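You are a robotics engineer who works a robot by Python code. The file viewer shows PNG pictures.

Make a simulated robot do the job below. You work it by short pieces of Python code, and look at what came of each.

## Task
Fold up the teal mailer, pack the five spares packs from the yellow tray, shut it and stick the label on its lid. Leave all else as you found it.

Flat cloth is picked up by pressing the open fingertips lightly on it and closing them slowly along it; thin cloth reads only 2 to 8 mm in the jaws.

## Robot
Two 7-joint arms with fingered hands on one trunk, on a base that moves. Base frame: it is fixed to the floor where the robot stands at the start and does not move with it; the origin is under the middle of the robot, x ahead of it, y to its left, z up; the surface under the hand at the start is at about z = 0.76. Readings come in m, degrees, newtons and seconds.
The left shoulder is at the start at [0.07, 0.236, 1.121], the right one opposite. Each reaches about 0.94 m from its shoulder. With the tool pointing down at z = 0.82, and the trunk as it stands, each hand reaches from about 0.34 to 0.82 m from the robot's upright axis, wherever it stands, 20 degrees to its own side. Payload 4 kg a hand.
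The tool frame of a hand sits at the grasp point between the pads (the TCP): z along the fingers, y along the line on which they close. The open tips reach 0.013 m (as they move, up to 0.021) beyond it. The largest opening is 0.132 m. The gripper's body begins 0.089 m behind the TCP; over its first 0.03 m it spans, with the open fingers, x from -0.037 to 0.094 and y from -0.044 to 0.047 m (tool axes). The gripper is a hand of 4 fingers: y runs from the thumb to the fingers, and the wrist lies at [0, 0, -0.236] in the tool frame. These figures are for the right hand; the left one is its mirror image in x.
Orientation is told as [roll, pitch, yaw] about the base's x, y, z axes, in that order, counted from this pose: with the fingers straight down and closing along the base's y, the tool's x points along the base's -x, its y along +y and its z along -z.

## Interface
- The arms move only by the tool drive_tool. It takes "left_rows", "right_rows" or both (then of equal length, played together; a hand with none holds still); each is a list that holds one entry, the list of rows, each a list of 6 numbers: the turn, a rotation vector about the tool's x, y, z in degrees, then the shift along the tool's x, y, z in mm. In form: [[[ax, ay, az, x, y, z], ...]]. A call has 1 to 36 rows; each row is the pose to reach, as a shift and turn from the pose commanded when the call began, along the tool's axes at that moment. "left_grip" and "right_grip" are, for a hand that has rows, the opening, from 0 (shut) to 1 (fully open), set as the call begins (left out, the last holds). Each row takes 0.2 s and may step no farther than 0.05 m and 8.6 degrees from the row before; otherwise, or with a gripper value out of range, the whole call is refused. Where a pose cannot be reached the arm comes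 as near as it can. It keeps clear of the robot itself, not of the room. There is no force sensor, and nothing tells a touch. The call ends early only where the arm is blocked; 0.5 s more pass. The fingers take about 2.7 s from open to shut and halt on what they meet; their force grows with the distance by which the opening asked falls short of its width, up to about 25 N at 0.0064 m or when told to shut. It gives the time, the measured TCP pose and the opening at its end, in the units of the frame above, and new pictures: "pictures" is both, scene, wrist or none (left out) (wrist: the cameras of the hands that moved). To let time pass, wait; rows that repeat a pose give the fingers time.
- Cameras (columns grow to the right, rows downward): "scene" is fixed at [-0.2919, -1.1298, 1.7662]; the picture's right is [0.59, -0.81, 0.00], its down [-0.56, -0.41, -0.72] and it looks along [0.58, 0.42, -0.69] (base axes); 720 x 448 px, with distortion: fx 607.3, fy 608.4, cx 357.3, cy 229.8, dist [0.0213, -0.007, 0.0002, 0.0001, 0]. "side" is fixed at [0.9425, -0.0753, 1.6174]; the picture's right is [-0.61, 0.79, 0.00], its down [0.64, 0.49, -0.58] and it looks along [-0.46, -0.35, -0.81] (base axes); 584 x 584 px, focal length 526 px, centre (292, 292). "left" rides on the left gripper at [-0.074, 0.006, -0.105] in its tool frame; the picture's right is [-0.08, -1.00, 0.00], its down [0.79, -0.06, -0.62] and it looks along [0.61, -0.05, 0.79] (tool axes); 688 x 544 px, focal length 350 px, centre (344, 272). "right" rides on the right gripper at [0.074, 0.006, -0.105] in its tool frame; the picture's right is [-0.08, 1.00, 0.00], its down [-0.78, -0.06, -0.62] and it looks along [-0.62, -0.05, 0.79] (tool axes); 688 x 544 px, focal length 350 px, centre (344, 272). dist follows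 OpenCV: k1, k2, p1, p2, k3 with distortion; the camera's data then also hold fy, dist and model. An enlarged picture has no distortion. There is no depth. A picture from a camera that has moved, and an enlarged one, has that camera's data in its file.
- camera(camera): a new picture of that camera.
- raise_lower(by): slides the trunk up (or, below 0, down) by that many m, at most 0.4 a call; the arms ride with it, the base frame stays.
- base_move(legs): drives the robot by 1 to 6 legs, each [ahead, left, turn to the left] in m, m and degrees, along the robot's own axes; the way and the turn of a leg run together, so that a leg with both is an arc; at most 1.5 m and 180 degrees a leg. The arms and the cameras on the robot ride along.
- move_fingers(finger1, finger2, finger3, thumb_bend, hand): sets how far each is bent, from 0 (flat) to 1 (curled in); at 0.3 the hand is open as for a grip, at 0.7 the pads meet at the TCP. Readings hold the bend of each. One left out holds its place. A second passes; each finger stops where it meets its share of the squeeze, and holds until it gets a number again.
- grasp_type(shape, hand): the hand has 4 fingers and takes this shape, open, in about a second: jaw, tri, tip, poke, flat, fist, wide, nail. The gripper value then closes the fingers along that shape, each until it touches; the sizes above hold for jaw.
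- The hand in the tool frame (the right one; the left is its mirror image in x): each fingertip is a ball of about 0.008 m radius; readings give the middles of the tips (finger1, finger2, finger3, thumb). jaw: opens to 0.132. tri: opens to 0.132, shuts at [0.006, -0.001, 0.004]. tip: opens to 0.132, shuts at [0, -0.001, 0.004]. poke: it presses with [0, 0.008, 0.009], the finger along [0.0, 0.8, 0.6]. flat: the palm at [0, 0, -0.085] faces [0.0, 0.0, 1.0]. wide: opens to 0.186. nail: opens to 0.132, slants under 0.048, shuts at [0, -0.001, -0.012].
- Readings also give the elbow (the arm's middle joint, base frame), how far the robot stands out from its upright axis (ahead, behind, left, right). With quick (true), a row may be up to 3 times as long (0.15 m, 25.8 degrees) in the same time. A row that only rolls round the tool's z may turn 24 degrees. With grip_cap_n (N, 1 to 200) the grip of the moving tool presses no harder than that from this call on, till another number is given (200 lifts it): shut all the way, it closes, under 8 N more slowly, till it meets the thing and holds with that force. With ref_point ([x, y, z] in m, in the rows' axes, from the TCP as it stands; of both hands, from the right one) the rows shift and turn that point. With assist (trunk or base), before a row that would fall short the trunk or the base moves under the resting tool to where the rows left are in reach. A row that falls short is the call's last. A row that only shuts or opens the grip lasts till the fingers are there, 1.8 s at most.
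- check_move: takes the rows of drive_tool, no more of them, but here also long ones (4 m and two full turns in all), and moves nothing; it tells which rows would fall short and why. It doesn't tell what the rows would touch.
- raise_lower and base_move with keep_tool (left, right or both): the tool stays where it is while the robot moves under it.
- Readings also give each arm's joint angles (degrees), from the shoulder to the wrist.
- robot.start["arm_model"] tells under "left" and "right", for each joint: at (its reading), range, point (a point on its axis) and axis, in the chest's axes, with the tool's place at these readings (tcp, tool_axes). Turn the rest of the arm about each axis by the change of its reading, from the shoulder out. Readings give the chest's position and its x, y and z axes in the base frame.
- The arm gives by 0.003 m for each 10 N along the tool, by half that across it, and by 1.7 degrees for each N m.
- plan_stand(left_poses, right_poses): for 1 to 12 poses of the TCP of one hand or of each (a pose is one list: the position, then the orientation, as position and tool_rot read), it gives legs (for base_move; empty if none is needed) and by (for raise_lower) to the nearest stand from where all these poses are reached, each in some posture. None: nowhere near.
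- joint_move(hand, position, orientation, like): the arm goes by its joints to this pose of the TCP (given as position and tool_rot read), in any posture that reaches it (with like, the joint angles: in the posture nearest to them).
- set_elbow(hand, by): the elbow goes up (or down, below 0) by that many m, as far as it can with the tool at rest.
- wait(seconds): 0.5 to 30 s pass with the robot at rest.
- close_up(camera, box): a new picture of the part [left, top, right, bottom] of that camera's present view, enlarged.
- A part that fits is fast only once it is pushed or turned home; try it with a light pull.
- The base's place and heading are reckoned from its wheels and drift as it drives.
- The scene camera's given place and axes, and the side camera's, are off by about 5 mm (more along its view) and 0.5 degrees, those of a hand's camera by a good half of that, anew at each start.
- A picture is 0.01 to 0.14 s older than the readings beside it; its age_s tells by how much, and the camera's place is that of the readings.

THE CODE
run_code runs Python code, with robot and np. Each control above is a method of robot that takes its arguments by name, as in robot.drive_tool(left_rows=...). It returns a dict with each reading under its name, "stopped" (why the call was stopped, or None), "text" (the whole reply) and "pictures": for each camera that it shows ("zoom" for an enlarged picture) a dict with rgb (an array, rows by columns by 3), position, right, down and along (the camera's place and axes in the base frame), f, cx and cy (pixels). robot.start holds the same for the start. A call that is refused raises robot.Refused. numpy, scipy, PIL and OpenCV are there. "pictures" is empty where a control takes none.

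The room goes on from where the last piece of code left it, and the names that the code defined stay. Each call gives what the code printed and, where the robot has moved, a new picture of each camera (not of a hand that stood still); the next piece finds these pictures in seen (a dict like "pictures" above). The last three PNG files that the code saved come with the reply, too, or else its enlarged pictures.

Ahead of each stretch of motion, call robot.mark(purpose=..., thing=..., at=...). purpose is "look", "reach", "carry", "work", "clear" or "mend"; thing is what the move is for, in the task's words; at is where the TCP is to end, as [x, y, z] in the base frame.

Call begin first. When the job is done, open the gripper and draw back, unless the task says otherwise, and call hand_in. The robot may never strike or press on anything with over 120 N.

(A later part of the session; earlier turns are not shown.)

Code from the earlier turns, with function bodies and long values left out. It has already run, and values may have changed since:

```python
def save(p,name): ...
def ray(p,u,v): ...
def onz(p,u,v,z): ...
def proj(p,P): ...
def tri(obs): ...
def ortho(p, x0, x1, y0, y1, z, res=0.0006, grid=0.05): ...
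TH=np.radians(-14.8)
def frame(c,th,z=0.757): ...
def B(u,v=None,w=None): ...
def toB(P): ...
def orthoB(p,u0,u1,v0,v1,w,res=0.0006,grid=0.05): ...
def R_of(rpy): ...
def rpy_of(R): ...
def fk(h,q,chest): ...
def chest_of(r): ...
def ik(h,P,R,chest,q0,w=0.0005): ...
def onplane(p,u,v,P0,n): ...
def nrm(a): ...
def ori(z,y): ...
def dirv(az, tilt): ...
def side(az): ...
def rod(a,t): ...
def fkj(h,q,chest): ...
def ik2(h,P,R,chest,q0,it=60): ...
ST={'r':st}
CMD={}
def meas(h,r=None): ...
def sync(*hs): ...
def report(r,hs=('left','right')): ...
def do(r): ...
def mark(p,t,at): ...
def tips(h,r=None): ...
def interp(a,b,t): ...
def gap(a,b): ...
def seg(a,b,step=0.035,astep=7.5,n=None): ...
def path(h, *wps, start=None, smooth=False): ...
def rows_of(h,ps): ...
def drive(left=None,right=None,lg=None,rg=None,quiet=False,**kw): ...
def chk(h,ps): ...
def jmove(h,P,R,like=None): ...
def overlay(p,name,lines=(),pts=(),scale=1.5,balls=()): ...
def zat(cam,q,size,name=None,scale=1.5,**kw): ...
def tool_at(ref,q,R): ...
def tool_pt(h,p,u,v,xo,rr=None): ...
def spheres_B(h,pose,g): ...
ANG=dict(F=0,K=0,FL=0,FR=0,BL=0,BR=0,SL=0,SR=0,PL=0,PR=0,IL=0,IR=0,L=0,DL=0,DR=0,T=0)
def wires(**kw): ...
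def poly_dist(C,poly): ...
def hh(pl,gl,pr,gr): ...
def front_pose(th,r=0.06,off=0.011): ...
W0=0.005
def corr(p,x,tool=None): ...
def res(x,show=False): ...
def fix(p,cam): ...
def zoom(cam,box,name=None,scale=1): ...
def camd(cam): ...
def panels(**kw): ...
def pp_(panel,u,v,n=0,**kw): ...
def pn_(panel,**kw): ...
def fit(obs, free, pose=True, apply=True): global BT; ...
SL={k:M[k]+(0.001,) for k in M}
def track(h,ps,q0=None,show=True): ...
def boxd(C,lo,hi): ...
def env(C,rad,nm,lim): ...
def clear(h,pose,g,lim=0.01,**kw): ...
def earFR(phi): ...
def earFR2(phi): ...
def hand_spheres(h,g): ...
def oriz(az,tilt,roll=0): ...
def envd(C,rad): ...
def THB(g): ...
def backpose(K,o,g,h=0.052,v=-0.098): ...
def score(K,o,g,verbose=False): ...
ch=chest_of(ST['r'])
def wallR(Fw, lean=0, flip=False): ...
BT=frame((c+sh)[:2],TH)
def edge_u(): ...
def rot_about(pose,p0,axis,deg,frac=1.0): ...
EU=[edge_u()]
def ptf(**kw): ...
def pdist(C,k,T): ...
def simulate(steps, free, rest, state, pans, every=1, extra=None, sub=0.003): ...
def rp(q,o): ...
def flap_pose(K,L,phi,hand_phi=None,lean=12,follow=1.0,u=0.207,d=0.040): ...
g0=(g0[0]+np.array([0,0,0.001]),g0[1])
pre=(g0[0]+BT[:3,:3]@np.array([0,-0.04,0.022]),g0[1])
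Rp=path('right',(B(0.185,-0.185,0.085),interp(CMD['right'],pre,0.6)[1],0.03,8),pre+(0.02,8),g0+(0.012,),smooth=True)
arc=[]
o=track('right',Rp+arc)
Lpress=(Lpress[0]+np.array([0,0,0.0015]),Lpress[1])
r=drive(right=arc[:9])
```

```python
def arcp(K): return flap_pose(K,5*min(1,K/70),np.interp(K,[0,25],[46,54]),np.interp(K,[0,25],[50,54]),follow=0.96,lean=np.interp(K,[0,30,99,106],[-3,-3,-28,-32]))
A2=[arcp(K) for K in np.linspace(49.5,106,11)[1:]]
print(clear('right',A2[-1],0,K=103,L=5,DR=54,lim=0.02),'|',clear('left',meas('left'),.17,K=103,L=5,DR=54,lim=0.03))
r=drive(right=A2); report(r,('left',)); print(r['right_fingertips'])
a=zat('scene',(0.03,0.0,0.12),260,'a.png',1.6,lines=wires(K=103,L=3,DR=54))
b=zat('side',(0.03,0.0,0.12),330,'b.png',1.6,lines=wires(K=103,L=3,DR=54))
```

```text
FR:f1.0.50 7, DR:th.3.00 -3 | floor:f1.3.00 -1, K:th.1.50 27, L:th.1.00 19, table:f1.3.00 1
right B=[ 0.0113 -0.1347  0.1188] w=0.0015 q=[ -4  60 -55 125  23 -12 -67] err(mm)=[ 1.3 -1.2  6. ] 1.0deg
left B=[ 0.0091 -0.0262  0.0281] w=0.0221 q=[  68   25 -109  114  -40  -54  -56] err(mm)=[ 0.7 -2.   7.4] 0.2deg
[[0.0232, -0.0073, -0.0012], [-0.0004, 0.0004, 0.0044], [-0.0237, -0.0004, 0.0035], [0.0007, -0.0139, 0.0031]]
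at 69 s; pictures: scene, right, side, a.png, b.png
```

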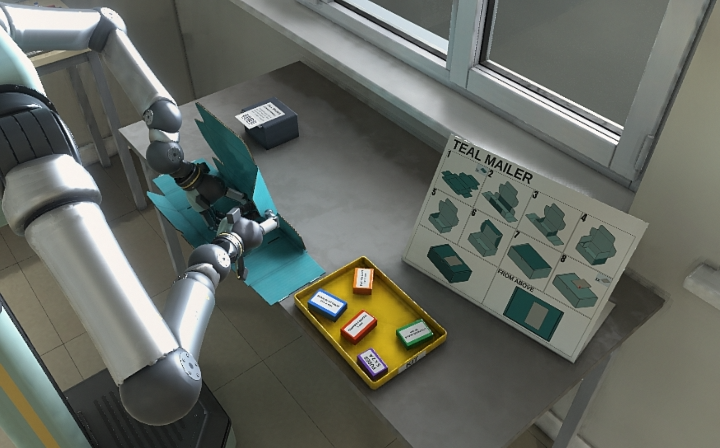

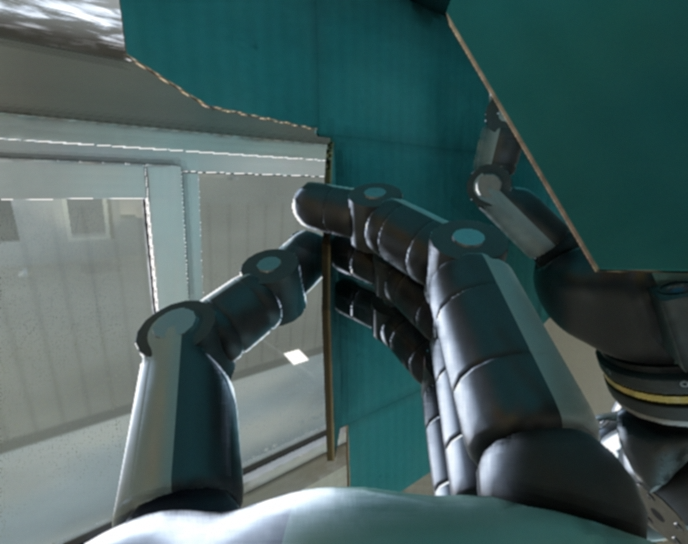

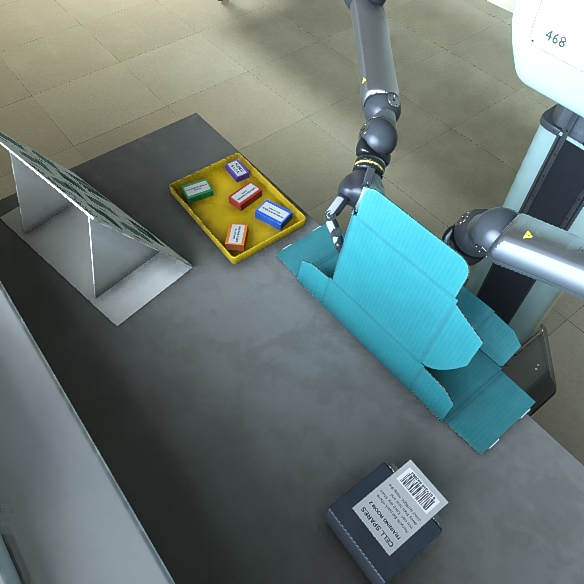

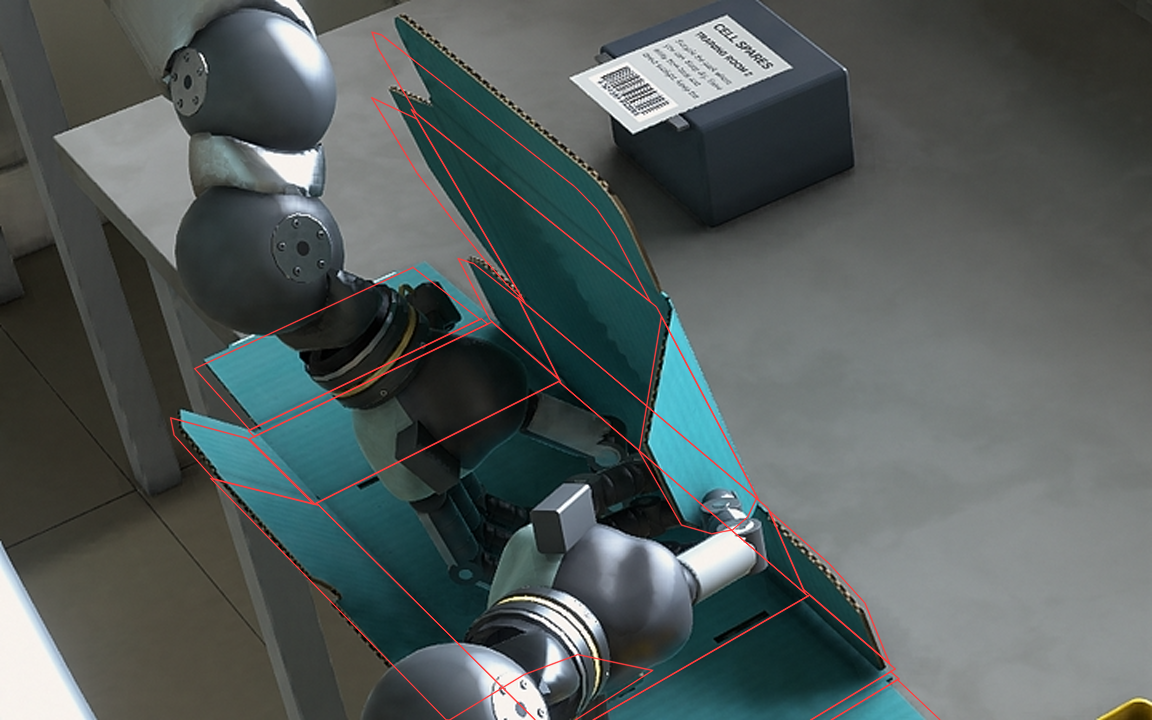

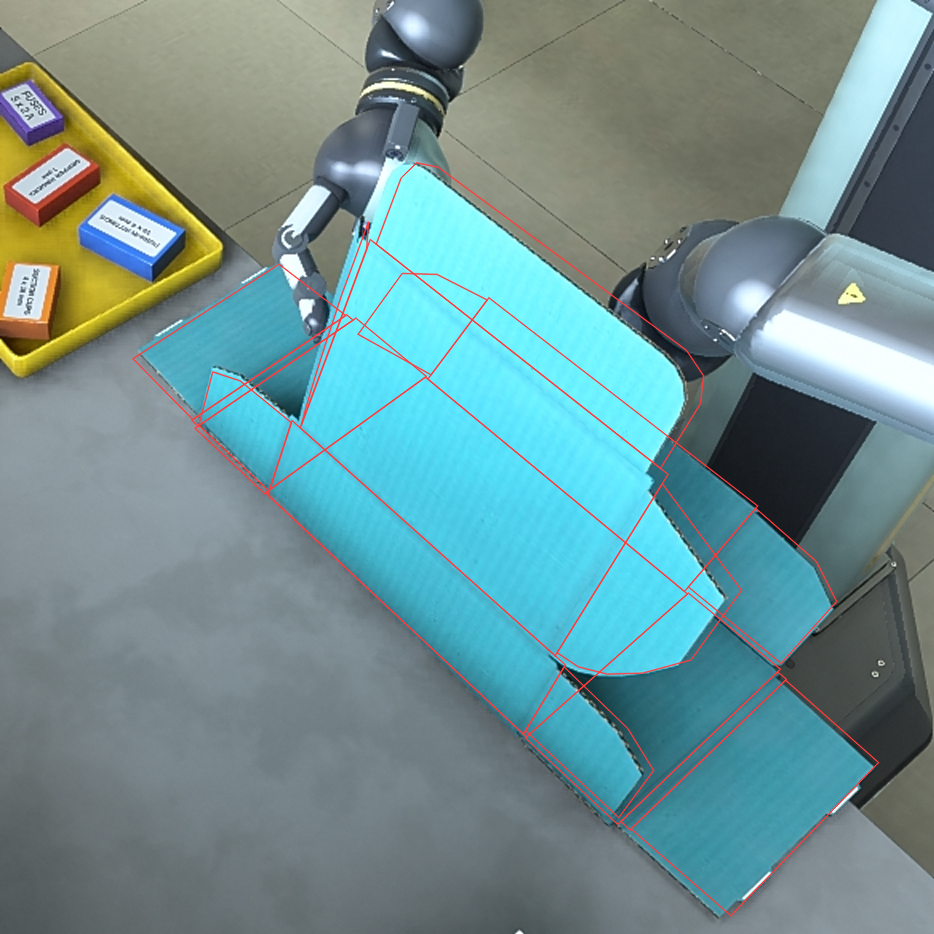

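```python
ANG.update(K=102,L=0,DR=54)
ob=[(b,1.6,'IL',(.074,.275),(720,917)),(b,1.6,'IL',(-.074,.275),(877,765)),(b,1.6,'IR',(.074,-.275),(137,354)),(b,1.6,'BL',(.137,.194),(642,775)),(b,1.6,'BR',(.137,-.194),(213,367)),(b,1.6,'DL',(.280,.175),(726,598)),
(a,1.6,'floor',SL['sR2'],(742,626)),(a,1.6,'IL',(-.074,.275),(205,360)),(a,1.6,'DL',(.280,.175),(392,89)),(a,1.6,'FL',(-.137,.194),(182,410)),(a,1.6,'L',(.309,-.111),(668,295)),(a,1.6,'BL',(.137,.194),(470,259))]
fit(ob,['K','L','F']); EU[0]=edge_u(); print(EU,np.degrees(np.arctan2(BT[1,0],BT[0,0])-TH))
def lean_ori(tilt,lean,yaw=0):
    # y toward the robot; tilt>0 brings the wrist toward the robot, lean>0 to the left
    R=np.stack([np.cross([-1.,0,0],[0,0,-1.]),[-1.,0,0],[0,0,-1.]],1)
    R=rod(np.array([0,0,1.]),np.radians(yaw))@rod(np.array([0,-1.,0]),np.radians(tilt))@rod(np.array([-1.,0,0]),np.radians(lean))@R
    return BT[:3,:3]@R
RS=lean_ori(-4,14); TB=THB(1.0); print(BT[:3,:3].T@RS)
for ut in (0.0,0.015,0.026,0.03):
    p=(tool_at(TB,(ut,0.0,0.0165),RS),RS)
    print(ut,toB(p[0]),[ (F,clear('left',p,1.0,F=F,K=93,lim=0.004)) for F in (44,65,80,88)],ik2('left',*p,ch,ST['r']['left_joint angles'],40)[:3],hh(p,1.0,CMD['right'],0))
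```

```text
shift [ 0.  -1.2 -1.2] {'K': np.float64(101.1), 'L': np.float64(2.3), 'F': np.float64(47.4)} res [0.9 3.1 1.  1.4 0.5 0.3 0.3 2.6 0.5 1.7 2.  1.8]
[np.float64(-0.051516060611760076)] 1.5509182136258606
[[ 0.0169 -0.9976 -0.0677]
 [-0.9703  0.     -0.2419]
 [ 0.2413  0.0698 -0.9679]]
0.0 [-0.0755  0.001   0.0257] [(44, 'floor:th.3.00 2, F:f1.1.50 -8'), (65, 'floor:th.3.00 2, F:f1.0.75 2'), (80, 'floor:th.3.00 2'), (88, 'floor:th.3.00 2')] (array([  68.6354,   25.3076, -100.5013,  110.766 ,  -63.6986,  -19.4553,   -8.8509]), np.float64(3.4093358340639305e-13), np.float64(20.301355408798145)) box-f3.1.00 86
0.015 [-0.0605  0.001   0.0257] [(44, 'floor:th.3.00 2, F:f2.2.00 -11'), (65, 'floor:th.3.00 2, F:f1.1.00 -10'), (80, 'floor:th.3.00 2, F:f1.0.75 2'), (88, 'floor:th.3.00 2')] (array([  69.2273,   25.1207, -100.157 ,  108.3896,  -63.4912,  -17.7855,  -10.6723]), np.float64(3.4981803856573735e-13), np.float64(20.508787651558038)) box-f3.1.00 83
0.026 [-0.0495  0.001   0.0257] [(44, 'floor:th.3.00 2, F:f3.2.50 -10'), (65, 'floor:th.3.00 2, F:f3.1.50 -11'), (80, 'floor:th.3.00 2, F:f1.0.75 -7'), (88, 'floor:th.3.00 2, F:f1.0.75 1')] (array([ 69.6428,  24.9187, -99.9238, 106.5796, -63.366 , -16.5793, -12.0032]), np.float64(3.9306769820216413e-13), np.float64(20.634028621070335)) box-f3.1.25 82
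0.03 [-0.0455  0.001   0.0257] [(44, 'floor:th.3.00 2, F:f1.2.25 -11'), (65, 'floor:th.3.00 2, F:f1.1.50 -11'), (80, 'floor:th.3.00 2, F:f1.0.75 -8'), (88, 'floor:th.3.00 2, F:f1.0.75 -3')] (array([ 69.7884,  24.832 , -99.8408, 105.9068, -63.3275, -16.1451, -12.4875]), np.float64(2.716726456685316e-13), np.float64(20.67249124643493)) box-f3.1.25 82
at 69 s; pictures: none, as the robot has not moved
```

```python
hinge=B(0.0792,0,W0); axK=-BT[:3,1]
def Rback(d,comp):
    P,R=rot_about(Rm0,hinge,axK,-d); q=toB(P); dv=nrm([0.0792-q[0],0,W0-q[2]]); return (P+BT[:3,:3]@dv*comp,R)
Rm0=meas('right')
Rp=seg(CMD['right'],Rback(9,0.0035),n=4)
def Lth(u,w,v=0.0): return (tool_at(TB,(u,v,w),RS),RS)
l0=CMD['left']
Lp=[l0]*4+path('left',(l0[0]+BT[:3,:3]@np.array([-0.006,0.002,0.035]),None,0.02),(B(-0.04,-0.005,0.1),interp(l0,Lth(0,0),0.6)[1],0.02),Lth(-0.014,0.088)+(0.014,),Lth(-0.016,0.024)+(0.017,),smooth=True)
for i,p in enumerate(Lp):
    g=round(float(np.interp(i,[4,16],[0.17,1.0])),2); c=clear('left',p,g,K=93,lim=0.006)
    if c and i>4: print(i,g,c)
Lp2=path('left',Lth(0.026,0.022)+(0.008,),start=Lp[-1])
print(len(Lp),min(int(hh(p,1.0,Rp[-1],0).split()[-1]) for p in Lp[8:])); track('left',Lp+Lp2); chk('left',Lp+Lp2)
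```

```text
18 76
left max err 0.0 min margin 8 end q [  73.   24. -103.  107.  -61.  -15.  -11.] elbow [-0.05  0.35  0.41]
every row is in reach
left fingertips at the last pose, as now bent (base frame): [[0.329, -0.213, 0.779], [0.324, -0.235, 0.785], [0.32, -0.257, 0.79], [0.363, -0.244, 0.783]]
at 69 s; pictures: scene, side
```

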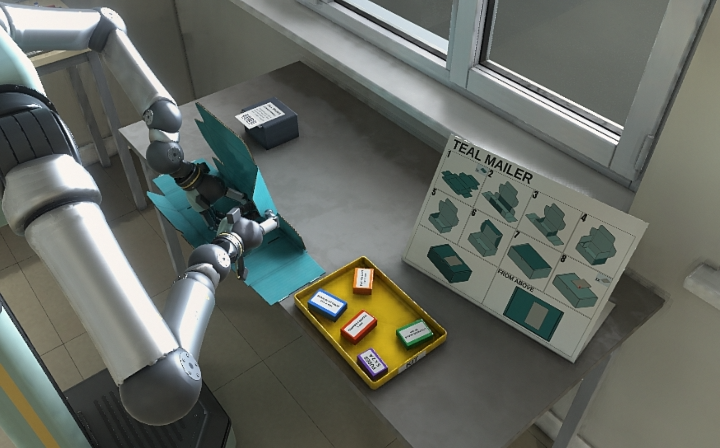

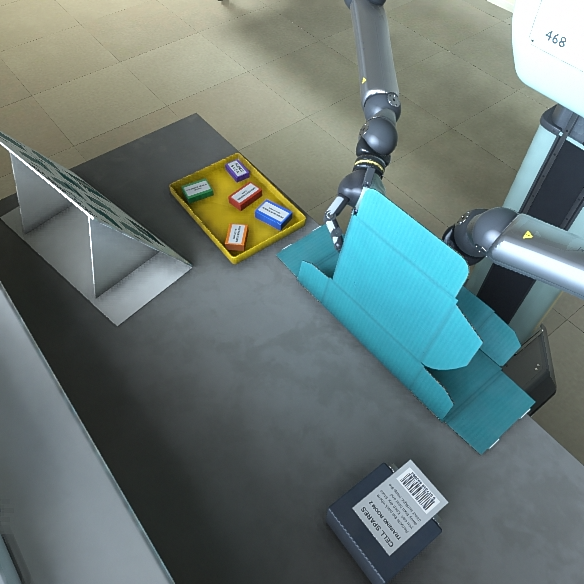

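```python
mark('reach','teal mailer',Lth(0.026,0.0095)[0])
r=drive(right=Rp,left=Lp[:6])
Lq=Lp[6:]; Lq=Lq[:7]+[Lq[6]]+Lq[7:]
r=drive(left=Lq,lg=1.0); report(r,('right',)); print(tips('left'))
a=zat('scene',(0.0,0.0,0.08),240,'a.png',1.6,lines=wires(K=93))
```

```text
left B=[-0.0005 -0.0199  0.0554] w=0.0230 q=[  68   26 -104  118  -51  -54  -46] err(mm)=[-1.5  0.2  1.3] 0.1deg
right B=[ 0.0339 -0.1349  0.1275] w=0.0024 q=[  2  63 -52 128  11 -21 -54] err(mm)=[-0.  -1.7  3.2] 0.7deg
left B=[-0.0908  0.0027  0.0338] w=0.1318 q=[  69   26 -101  115  -65  -21   -5] err(mm)=[0.7 1.7 0.6] 0.2deg
right B=[ 0.034  -0.1349  0.1274] w=0.0024 q=[  2  63 -52 128  11 -21 -54] err(mm)=[ 0.1 -1.7  3.1] 0.7deg
[[-0.166   0.0237  0.029 ]
 [-0.165   0.0016  0.0333]
 [-0.1646 -0.0216  0.0393]
 [-0.0151  0.0015  0.0243]]
at 73 s; pictures: scene, right, left, side, a.png
```

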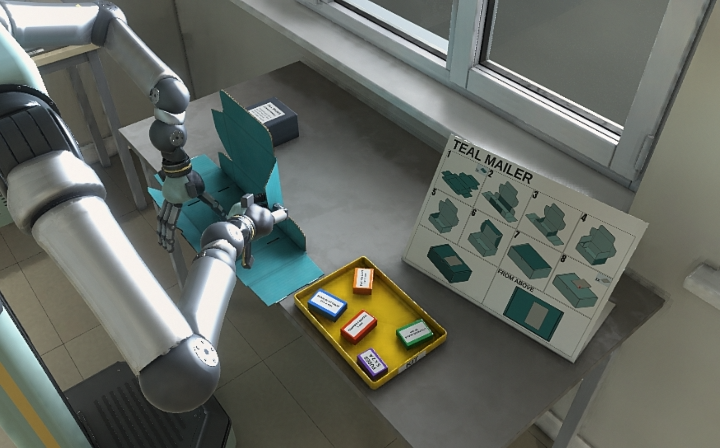

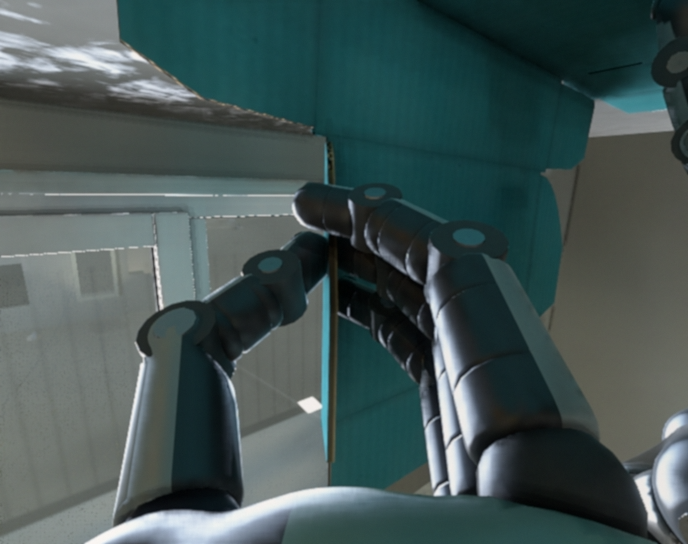

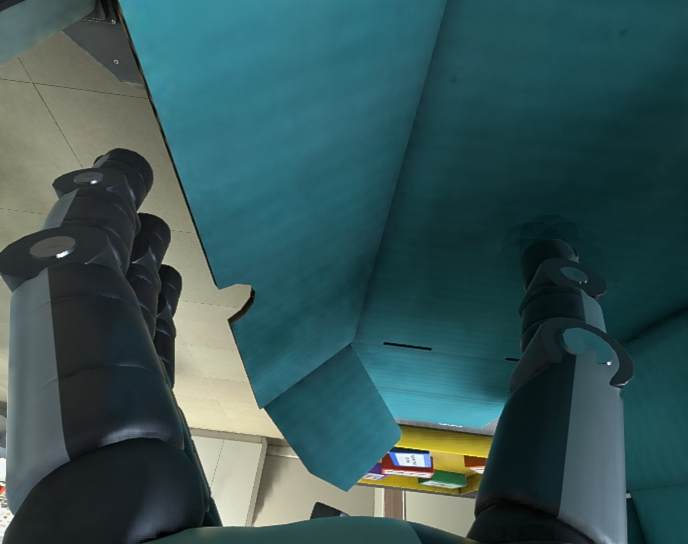

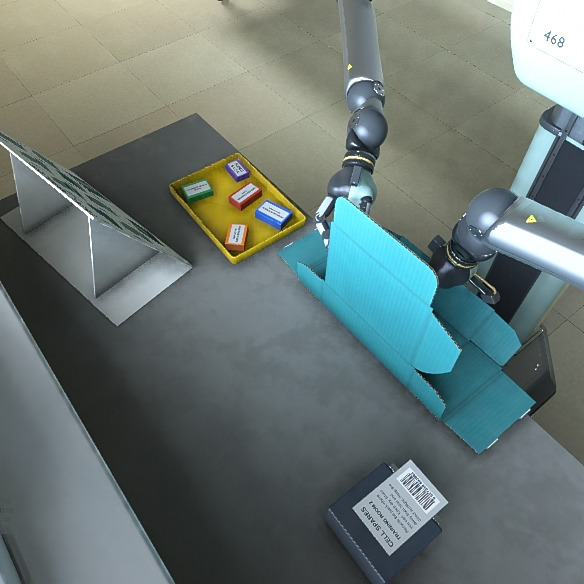

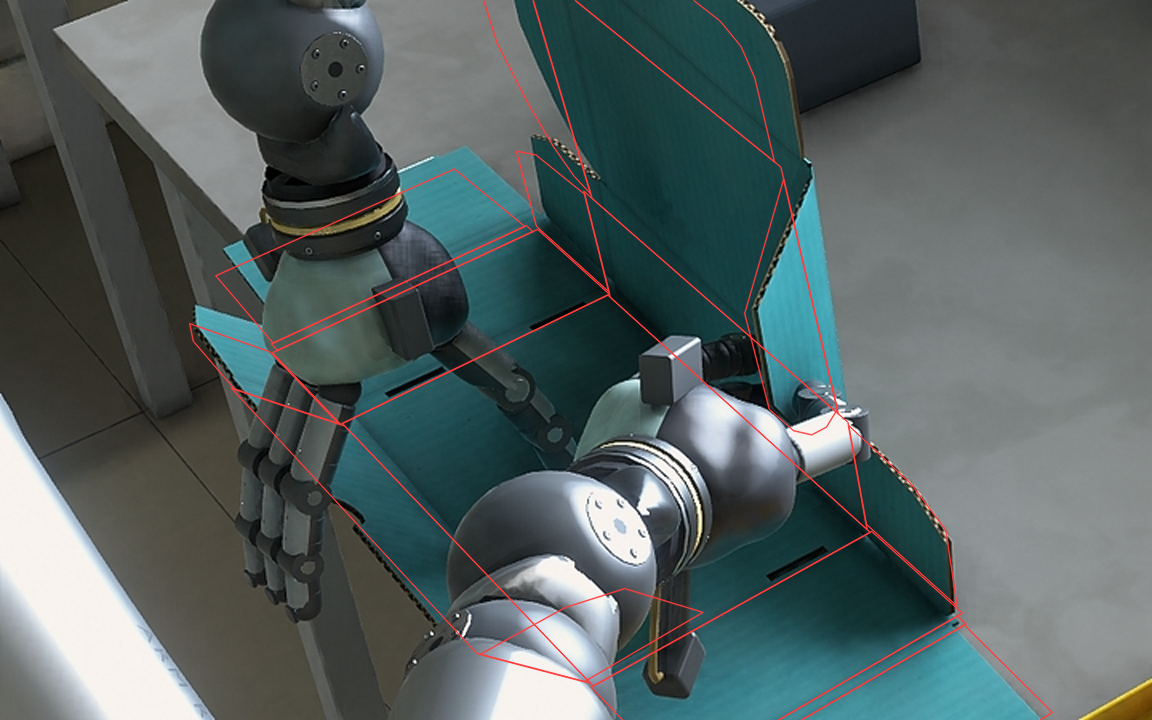

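```python
mark('work','teal mailer',Lth(0.03,0.0095)[0])
Lp=path('left',Lth(-0.003,0.022)+(0.007,),Lth(0.0,0.016)+(0.004,),Lth(0.0,0.0085)+(0.004,))
r=drive(left=Lp); print(tips('left'),r['left_fingertips'])
Lp=seg(CMD['left'],Lth(0.029,0.0085),n=6)
r=drive(left=Lp,lg=0.56); report(r,('right',)); print(tips('left'),r['left_fingertips'])
a=zat('scene',(0.0,0.0,0.08),240,'a.png',1.6,lines=wires(K=93,F=85))
pl=camd('left'); overlay(pl,'c.png',lines=wires(K=93,F=85),scale=1.5);
```

```text
left B=[-0.0768  0.0011  0.0206] w=0.1318 q=[  68   25 -101  111  -63  -22   -9] err(mm)=[-1.2  0.1  2.9] 1.2deg
[[-0.1519  0.0221  0.0145]
 [-0.151   0.      0.0189]
 [-0.1507 -0.0231  0.0249]
 [ 0.0011  0.0003  0.014 ]] [[-0.0227, 0.0747, 0.0044], [-0.0002, 0.074, 0.0055], [0.0237, 0.074, 0.0052], [0.0, -0.0781, 0.0029]]
left B=[-0.0499  0.0002  0.0255] w=0.1054 q=[  70   25 -100  106  -64  -16  -12] err(mm)=[-3.3 -0.7  7.8] 0.5deg
right B=[ 0.0339 -0.1356  0.1285] w=0.0023 q=[  2  63 -52 128  11 -21 -54] err(mm)=[-0.1 -2.4  4.2] 0.8deg
[[-0.1247  0.023   0.023 ]
 [-0.0995 -0.0008  0.0236]
 [-0.1233 -0.0231  0.0326]
 [ 0.005  -0.0006  0.0184]] [[-0.0237, 0.0745, 0.0025], [-0.0001, 0.0493, 0.0057], [0.0234, 0.0736, 0.0041], [-0.0002, -0.0553, 0.003]]
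at 77 s; pictures: scene, left, side, a.png, c.png
```

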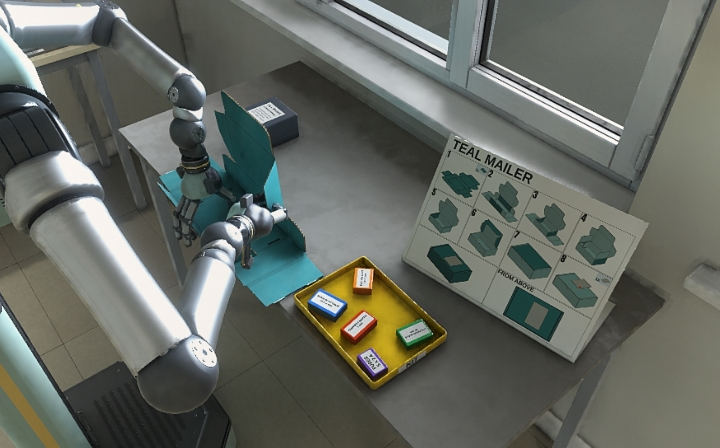

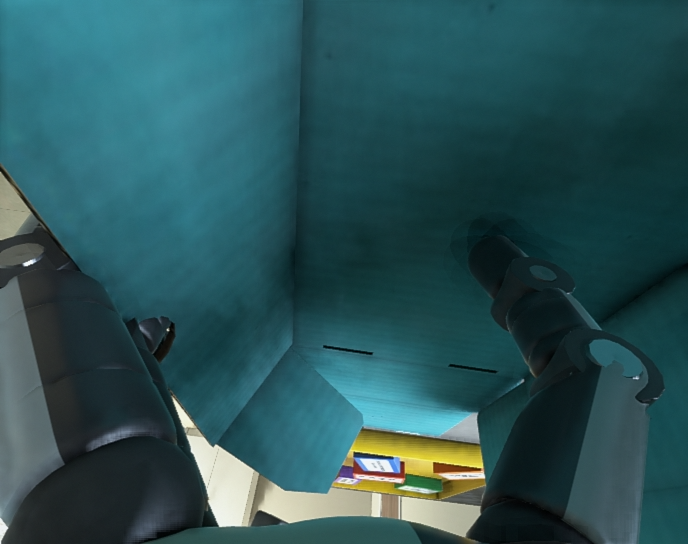

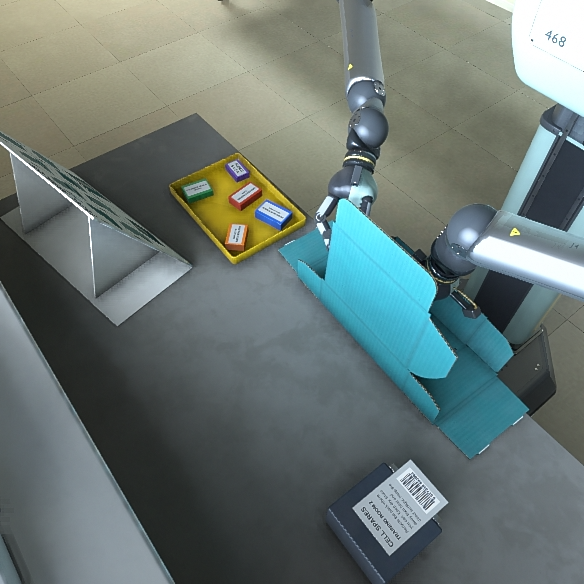

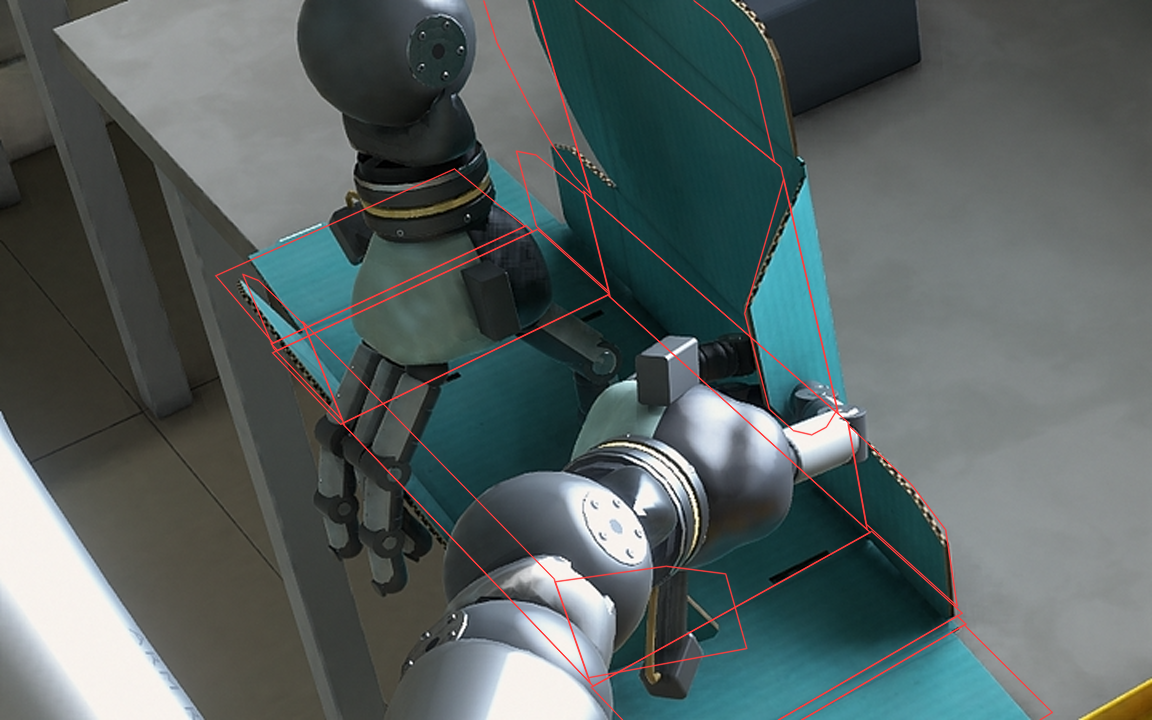

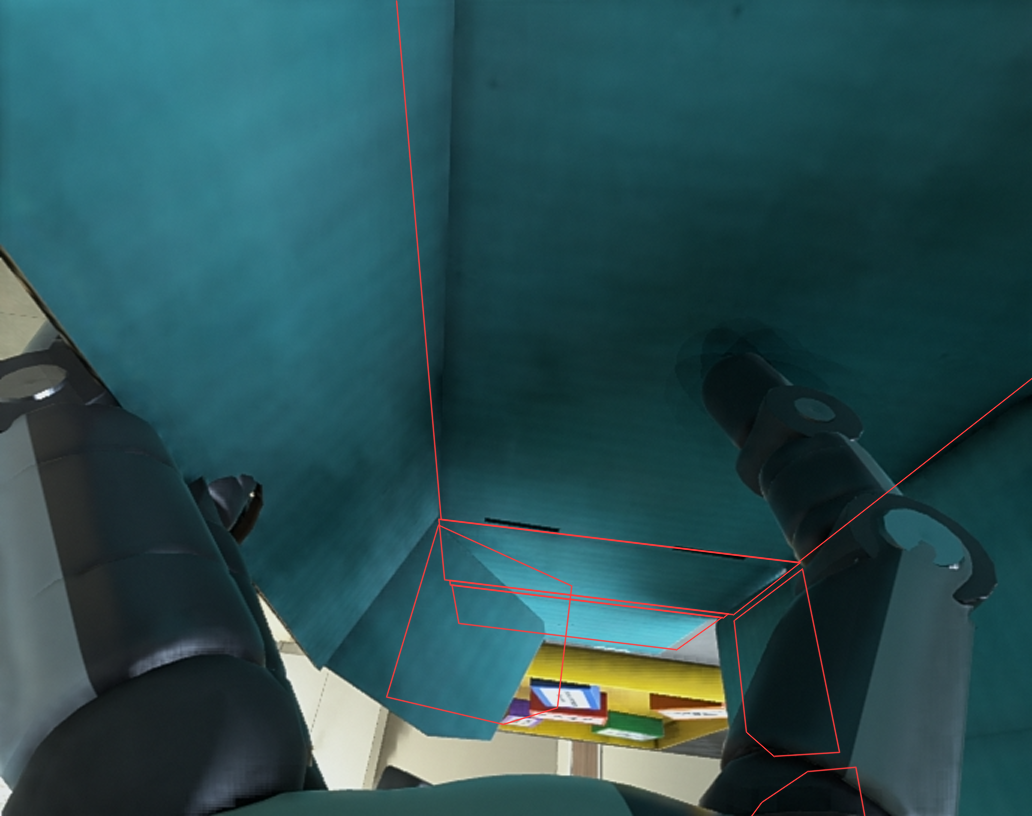

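```python
ANG.update(K=92,F=70)
b=zat('side',(0.0,0.1,0.05),300,'b.png',1.6)
ob=[(pl,1.5,'floor',SL['sR1'],(522,525)),(pl,1.5,'floor',SL['sR2'],(709,554)),(pl,1.5,'F',(-.154,-.119),(322,668)),(pl,1.5,'FR',(-.137,-.194),(492,738)),
(a,1.6,'IL',(-.074,.275),(250,257)),(a,1.6,'BL',(.137,.194),(553,145)),(a,1.6,'FL',(-.137,.194),(238,283)),(a,1.6,'floor',SL['sR2'],(799,568)),(a,1.6,'L',(.309,-.111),(802,160)),(a,1.6,'BR',(.137,-.194),(946,540))]
fit(ob,['K','L','F','FR']); EU[0]=edge_u(); print(EU,np.degrees(np.arctan2(BT[1,0],BT[0,0])-TH),tips('left'))
overlay(b,'b.png',lines=wires(),scale=1.6);
```

```text
shift [ 4.4 -1.8 -3.3] {'K': np.float64(90.2), 'L': np.float64(2.5), 'F': np.float64(67.0), 'FR': np.float64(60.0)} res [0.3 1.  2.7 2.  1.3 0.9 2.3 1.3 2.2 0.4]
[np.float64(-0.05569987336449785)] -1.7554643835328811 [[-0.1303  0.0173  0.023 ]
 [-0.1038 -0.005   0.0236]
 [-0.1263 -0.0286  0.0326]
 [ 0.0005  0.0012  0.0184]]
at 77 s; pictures: b.png
```

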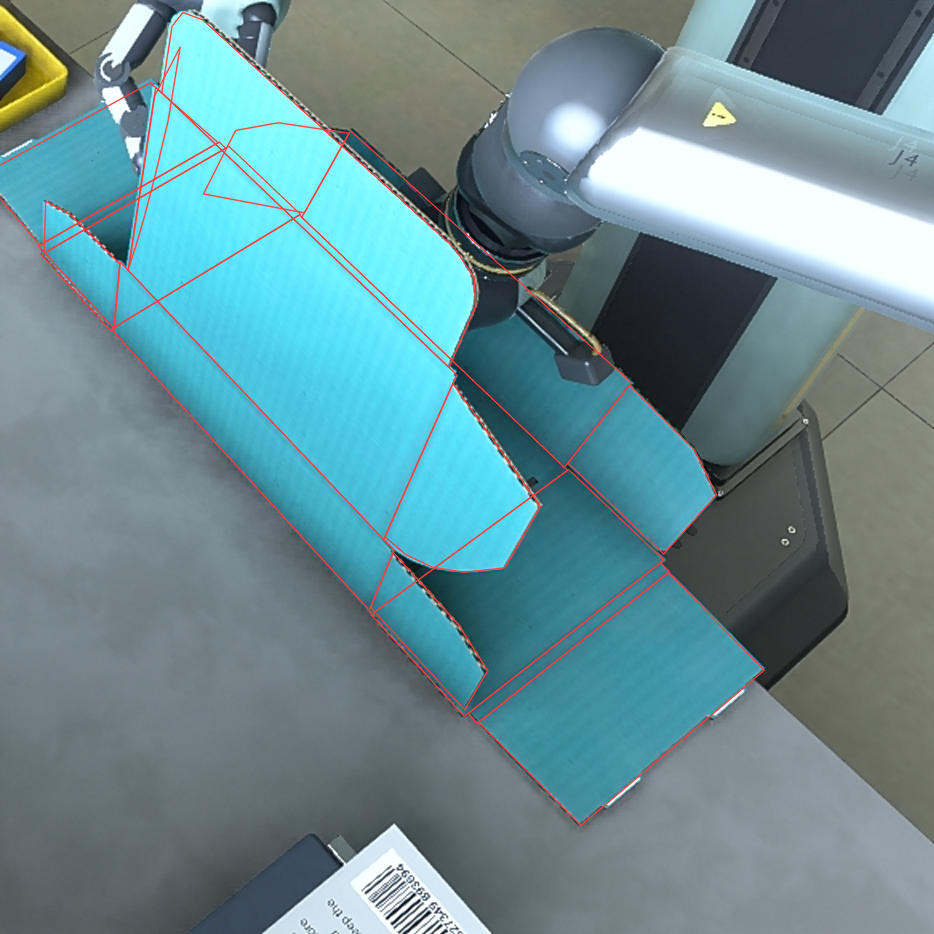

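```python
hinge=B(0.0792,0,W0); axK=-BT[:3,1]; Rm0=meas('right')
Rp=[]
for d in np.linspace(0,36,8)[1:]:
    P,R=Rback(d,0.001); Rp.append((P,R))
track('right',Rp); chk('right',Rp); print(clear('right',Rp[-1],0.2,K=54))
Lp=seg(CMD['left'],(CMD['left'][0]+BT[:3,0]*0.016,CMD['left'][1]),n=4)
mark('work','teal mailer',Rp[-1][0])
r=drive(left=Lp,right=Rp,lg=0.42); print(tips('left'),r['left_fingertips'])
P,R=CMD['right']
Rp=[CMD['right']]*2+path('right',(P-R[:,2]*0.05,None,0.018))
mark('clear','teal mailer',Rp[-1][0])
r=drive(right=Rp,rg=0.25)
a=zat('scene',(0.05,0.0,0.08),260,'a.png',1.6,lines=wires(K=50,F=80,DR=35))
b=zat('side',(0.05,0.0,0.05),330,'b.png',1.6,lines=wires(K=50,F=80,DR=35))
```

```text
right max err 0.0 min margin 17 end q [ 39.  52. -49. 108. -55. -15.   1.] elbow [-0.19 -0.5   0.35]
every row is in reach
right fingertips at the last pose, as now bent (base frame): [[0.454, -0.423, 0.871], [0.472, -0.41, 0.883], [0.491, -0.41, 0.896], [0.476, -0.424, 0.88]]
DR:th.3.00 8
left B=[-0.036  -0.0025  0.0237] w=0.1035 q=[  70   24 -100  104  -63  -16  -14] err(mm)=[-0.9 -2.4  6. ] 0.8deg
right B=[ 0.1188 -0.1332  0.1304] w=0.0022 q=[ 38  52 -48 109 -56 -15   2] err(mm)=[ 1.3 -1.3  1.7] 0.1deg
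[[-0.1046  0.0152  0.0175]
 [-0.0834 -0.0061  0.022 ]
 [-0.1017 -0.03    0.0267]
 [ 0.0112 -0.0015  0.0165]] [[-0.0233, 0.0671, 0.0047], [-0.0001, 0.0474, 0.0045], [0.0229, 0.0672, 0.0065], [0.0004, -0.0475, 0.0047]]
right B=[ 0.1018 -0.1603  0.1678] w=0.0372 q=[ 38  58 -44 115 -58 -12   6] err(mm)=[ 1.3 -0.5  1.3] 0.2deg
at 81 s; pictures: scene, right, left, side, a.png, b.png
```

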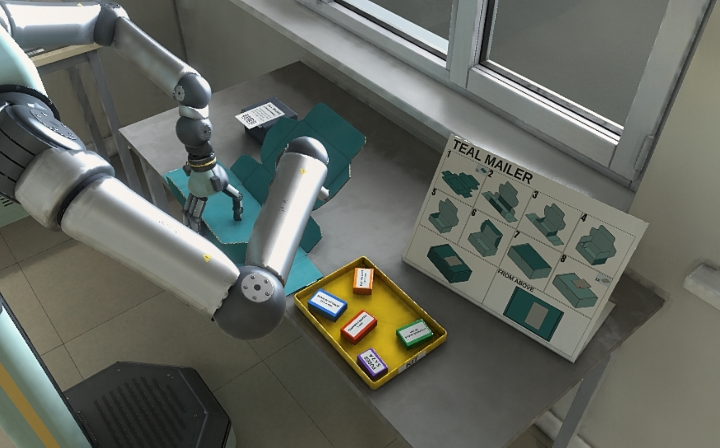

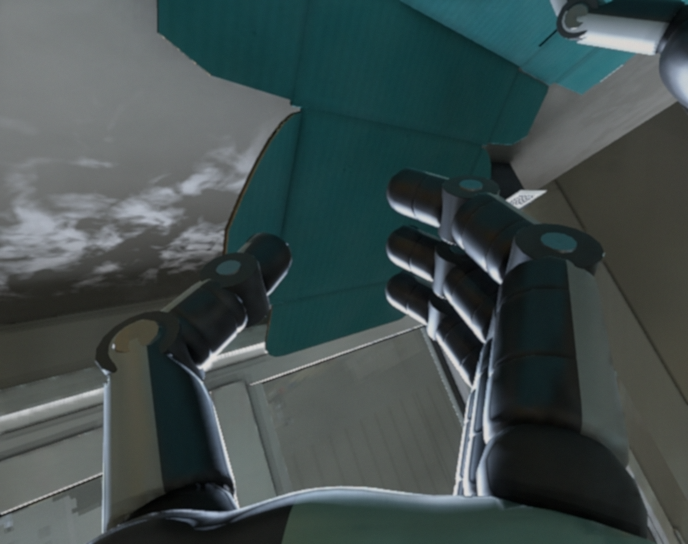

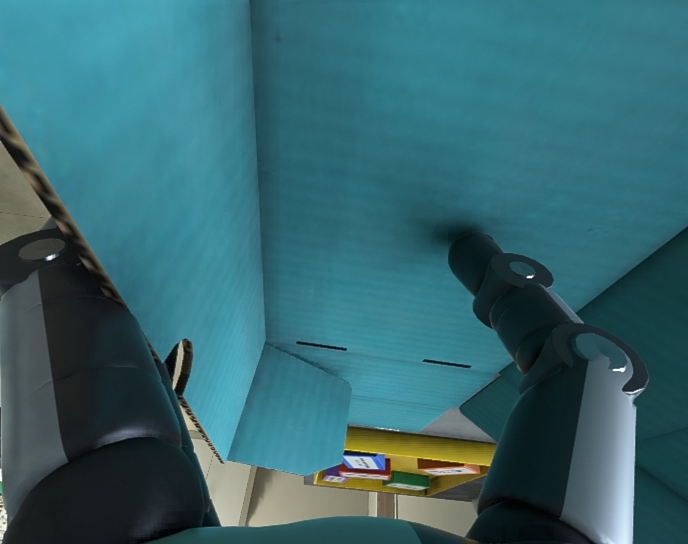

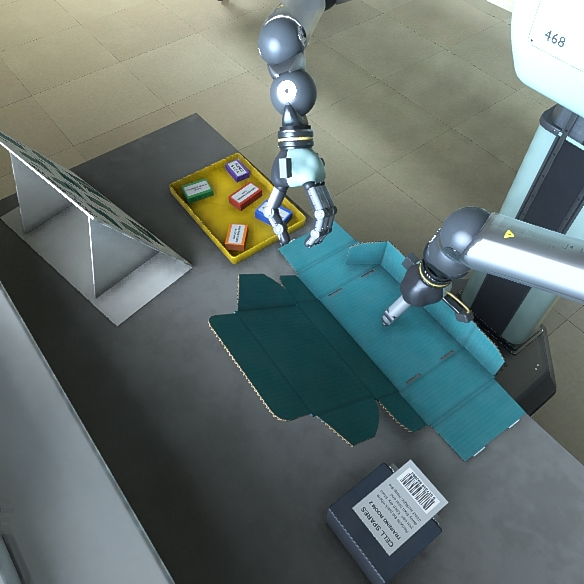

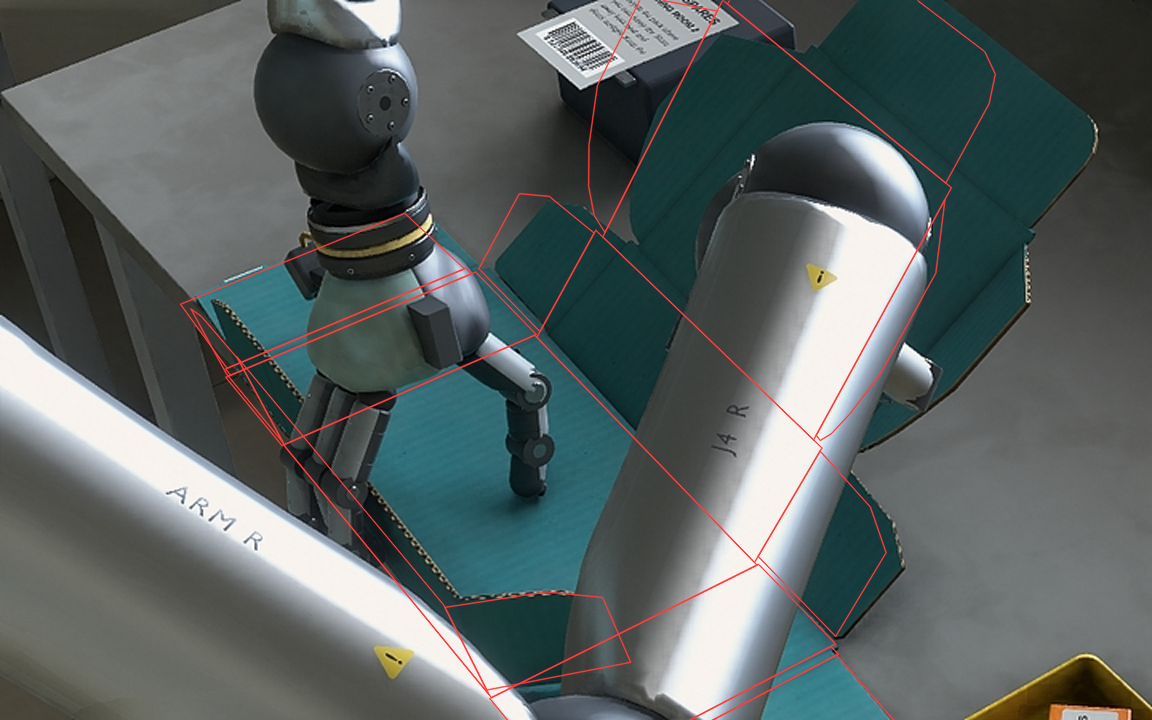

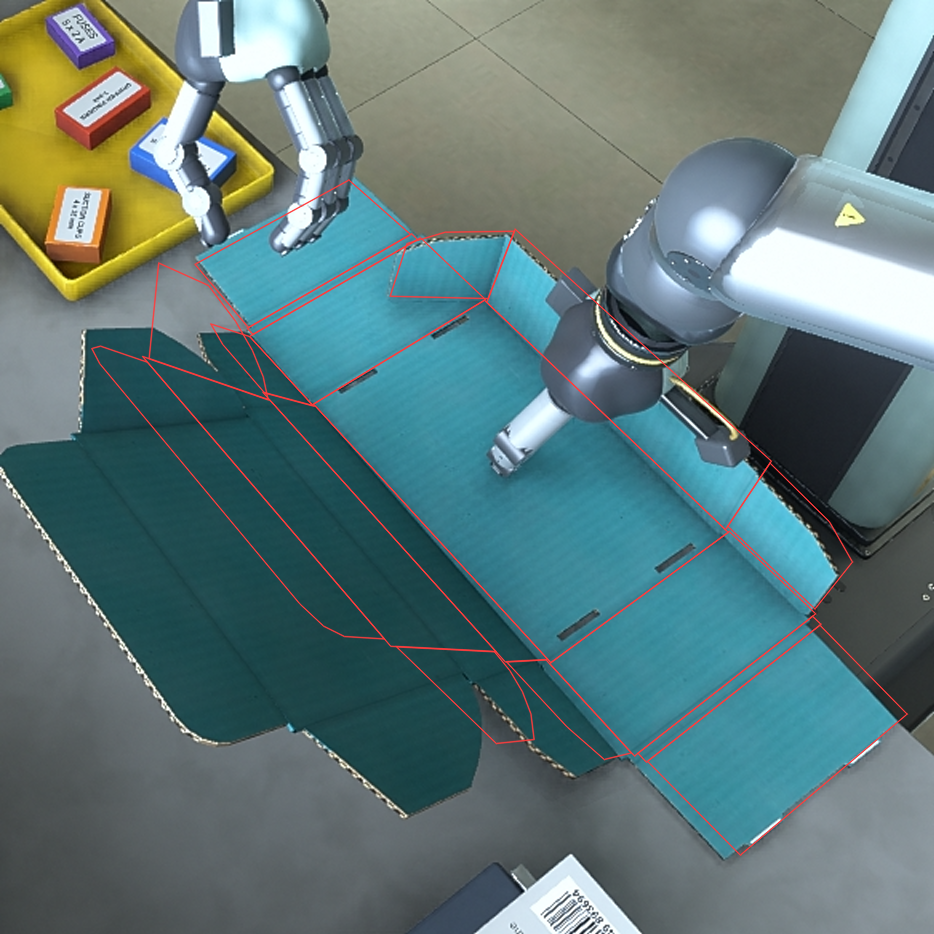

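```python
ANG.update(K=36,F=84,DR=30,L=0)
ob=[(b,1.6,'floor',SL['sR1'],(450,327)),(b,1.6,'floor',SL['sR2'],(357,381)),(b,1.6,'floor',SL['sL1'],(674,558)),(b,1.6,'floor',SL['sL2'],(578,625)),(b,1.6,'IL',(.074,.275),(724,858)),
(b,1.6,'BL',(.137,.194),(574,776)),(b,1.6,'DL',(.280,.175),(405,816)),(b,1.6,'L',(.309,.111),(291,728)),(b,1.6,'DR',(.280,-.175),(85,331)),(b,1.6,'F',(-.154,-.119),(506,234)),(b,1.6,'FL',(-.137,.194),(837,572)),(b,1.6,'FR',(-.137,-.194),(402,251)),
(a,1.6,'BR',(.137,-.194),(903,568)),(a,1.6,'F',(-.154,-.119),(457,597)),(a,1.6,'FL',(-.137,.194),(215,301)),(a,1.6,'DR',(.280,-.175),(1029,304)),(a,1.6,'DL',(.280,.175),(718,34)),(a,1.6,'K',(.154,.119),(628,243))]
fit(ob,['K','L','F','FR','DR']); EU[0]=edge_u(); print(EU,np.degrees(np.arctan2(BT[1,0],BT[0,0])-TH),tips('left'))
```

```text
shift [ 3.  -2.  -1.3] {'K': np.float64(36.4), 'L': np.float64(-2.2), 'F': np.float64(85.6), 'FR': np.float64(60.5), 'DR': np.float64(30.1)} res [0.5 0.8 0.2 0.9 0.7 0.4 1.1 2.4 1.3 1.2 0.9 2.4 1.7 0.1 1.7 0.3 3.5 1.4]
[np.float64(-0.0585587093154674)] -3.070652559777037 [[-0.1079  0.0148  0.0174]
 [-0.0861 -0.0063  0.0216]
 [-0.104  -0.0304  0.0266]
 [ 0.0082  0.0008  0.0166]]
at 81 s; pictures: none, as the robot has not moved
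```

```python
print(clear('right',CMD['right'],1.4,lim=0.03),hh(CMD['left'],0.6,CMD['right'],1.4))
mark('reach','teal mailer',B(0,-0.125,0.055))
r=do(robot.grasp_type(shape='wide',hand='right')); print(r['right_fingertips'],r['right_bend'],r['right_gripper_width'])
pr=camd('right'); overlay(pr,'a.png',scale=1.5,balls=tips('right'))
b=zat('side',toB(CMD['right'][0]-CMD['right'][1][:,2]*0.04),170,'b.png',1.7,balls=tips('right'))
```

```text
box-f1.3.00 82
[[0.0232, 0.1002, -0.0098], [0.0001, 0.0992, -0.0105], [-0.0234, 0.0994, -0.0097], [0.0002, -0.0959, -0.0117]] [0.04, 0.05, 0.05, 0.34] 0.1474
at 82 s; pictures: scene, right, side, a.png, b.png
```

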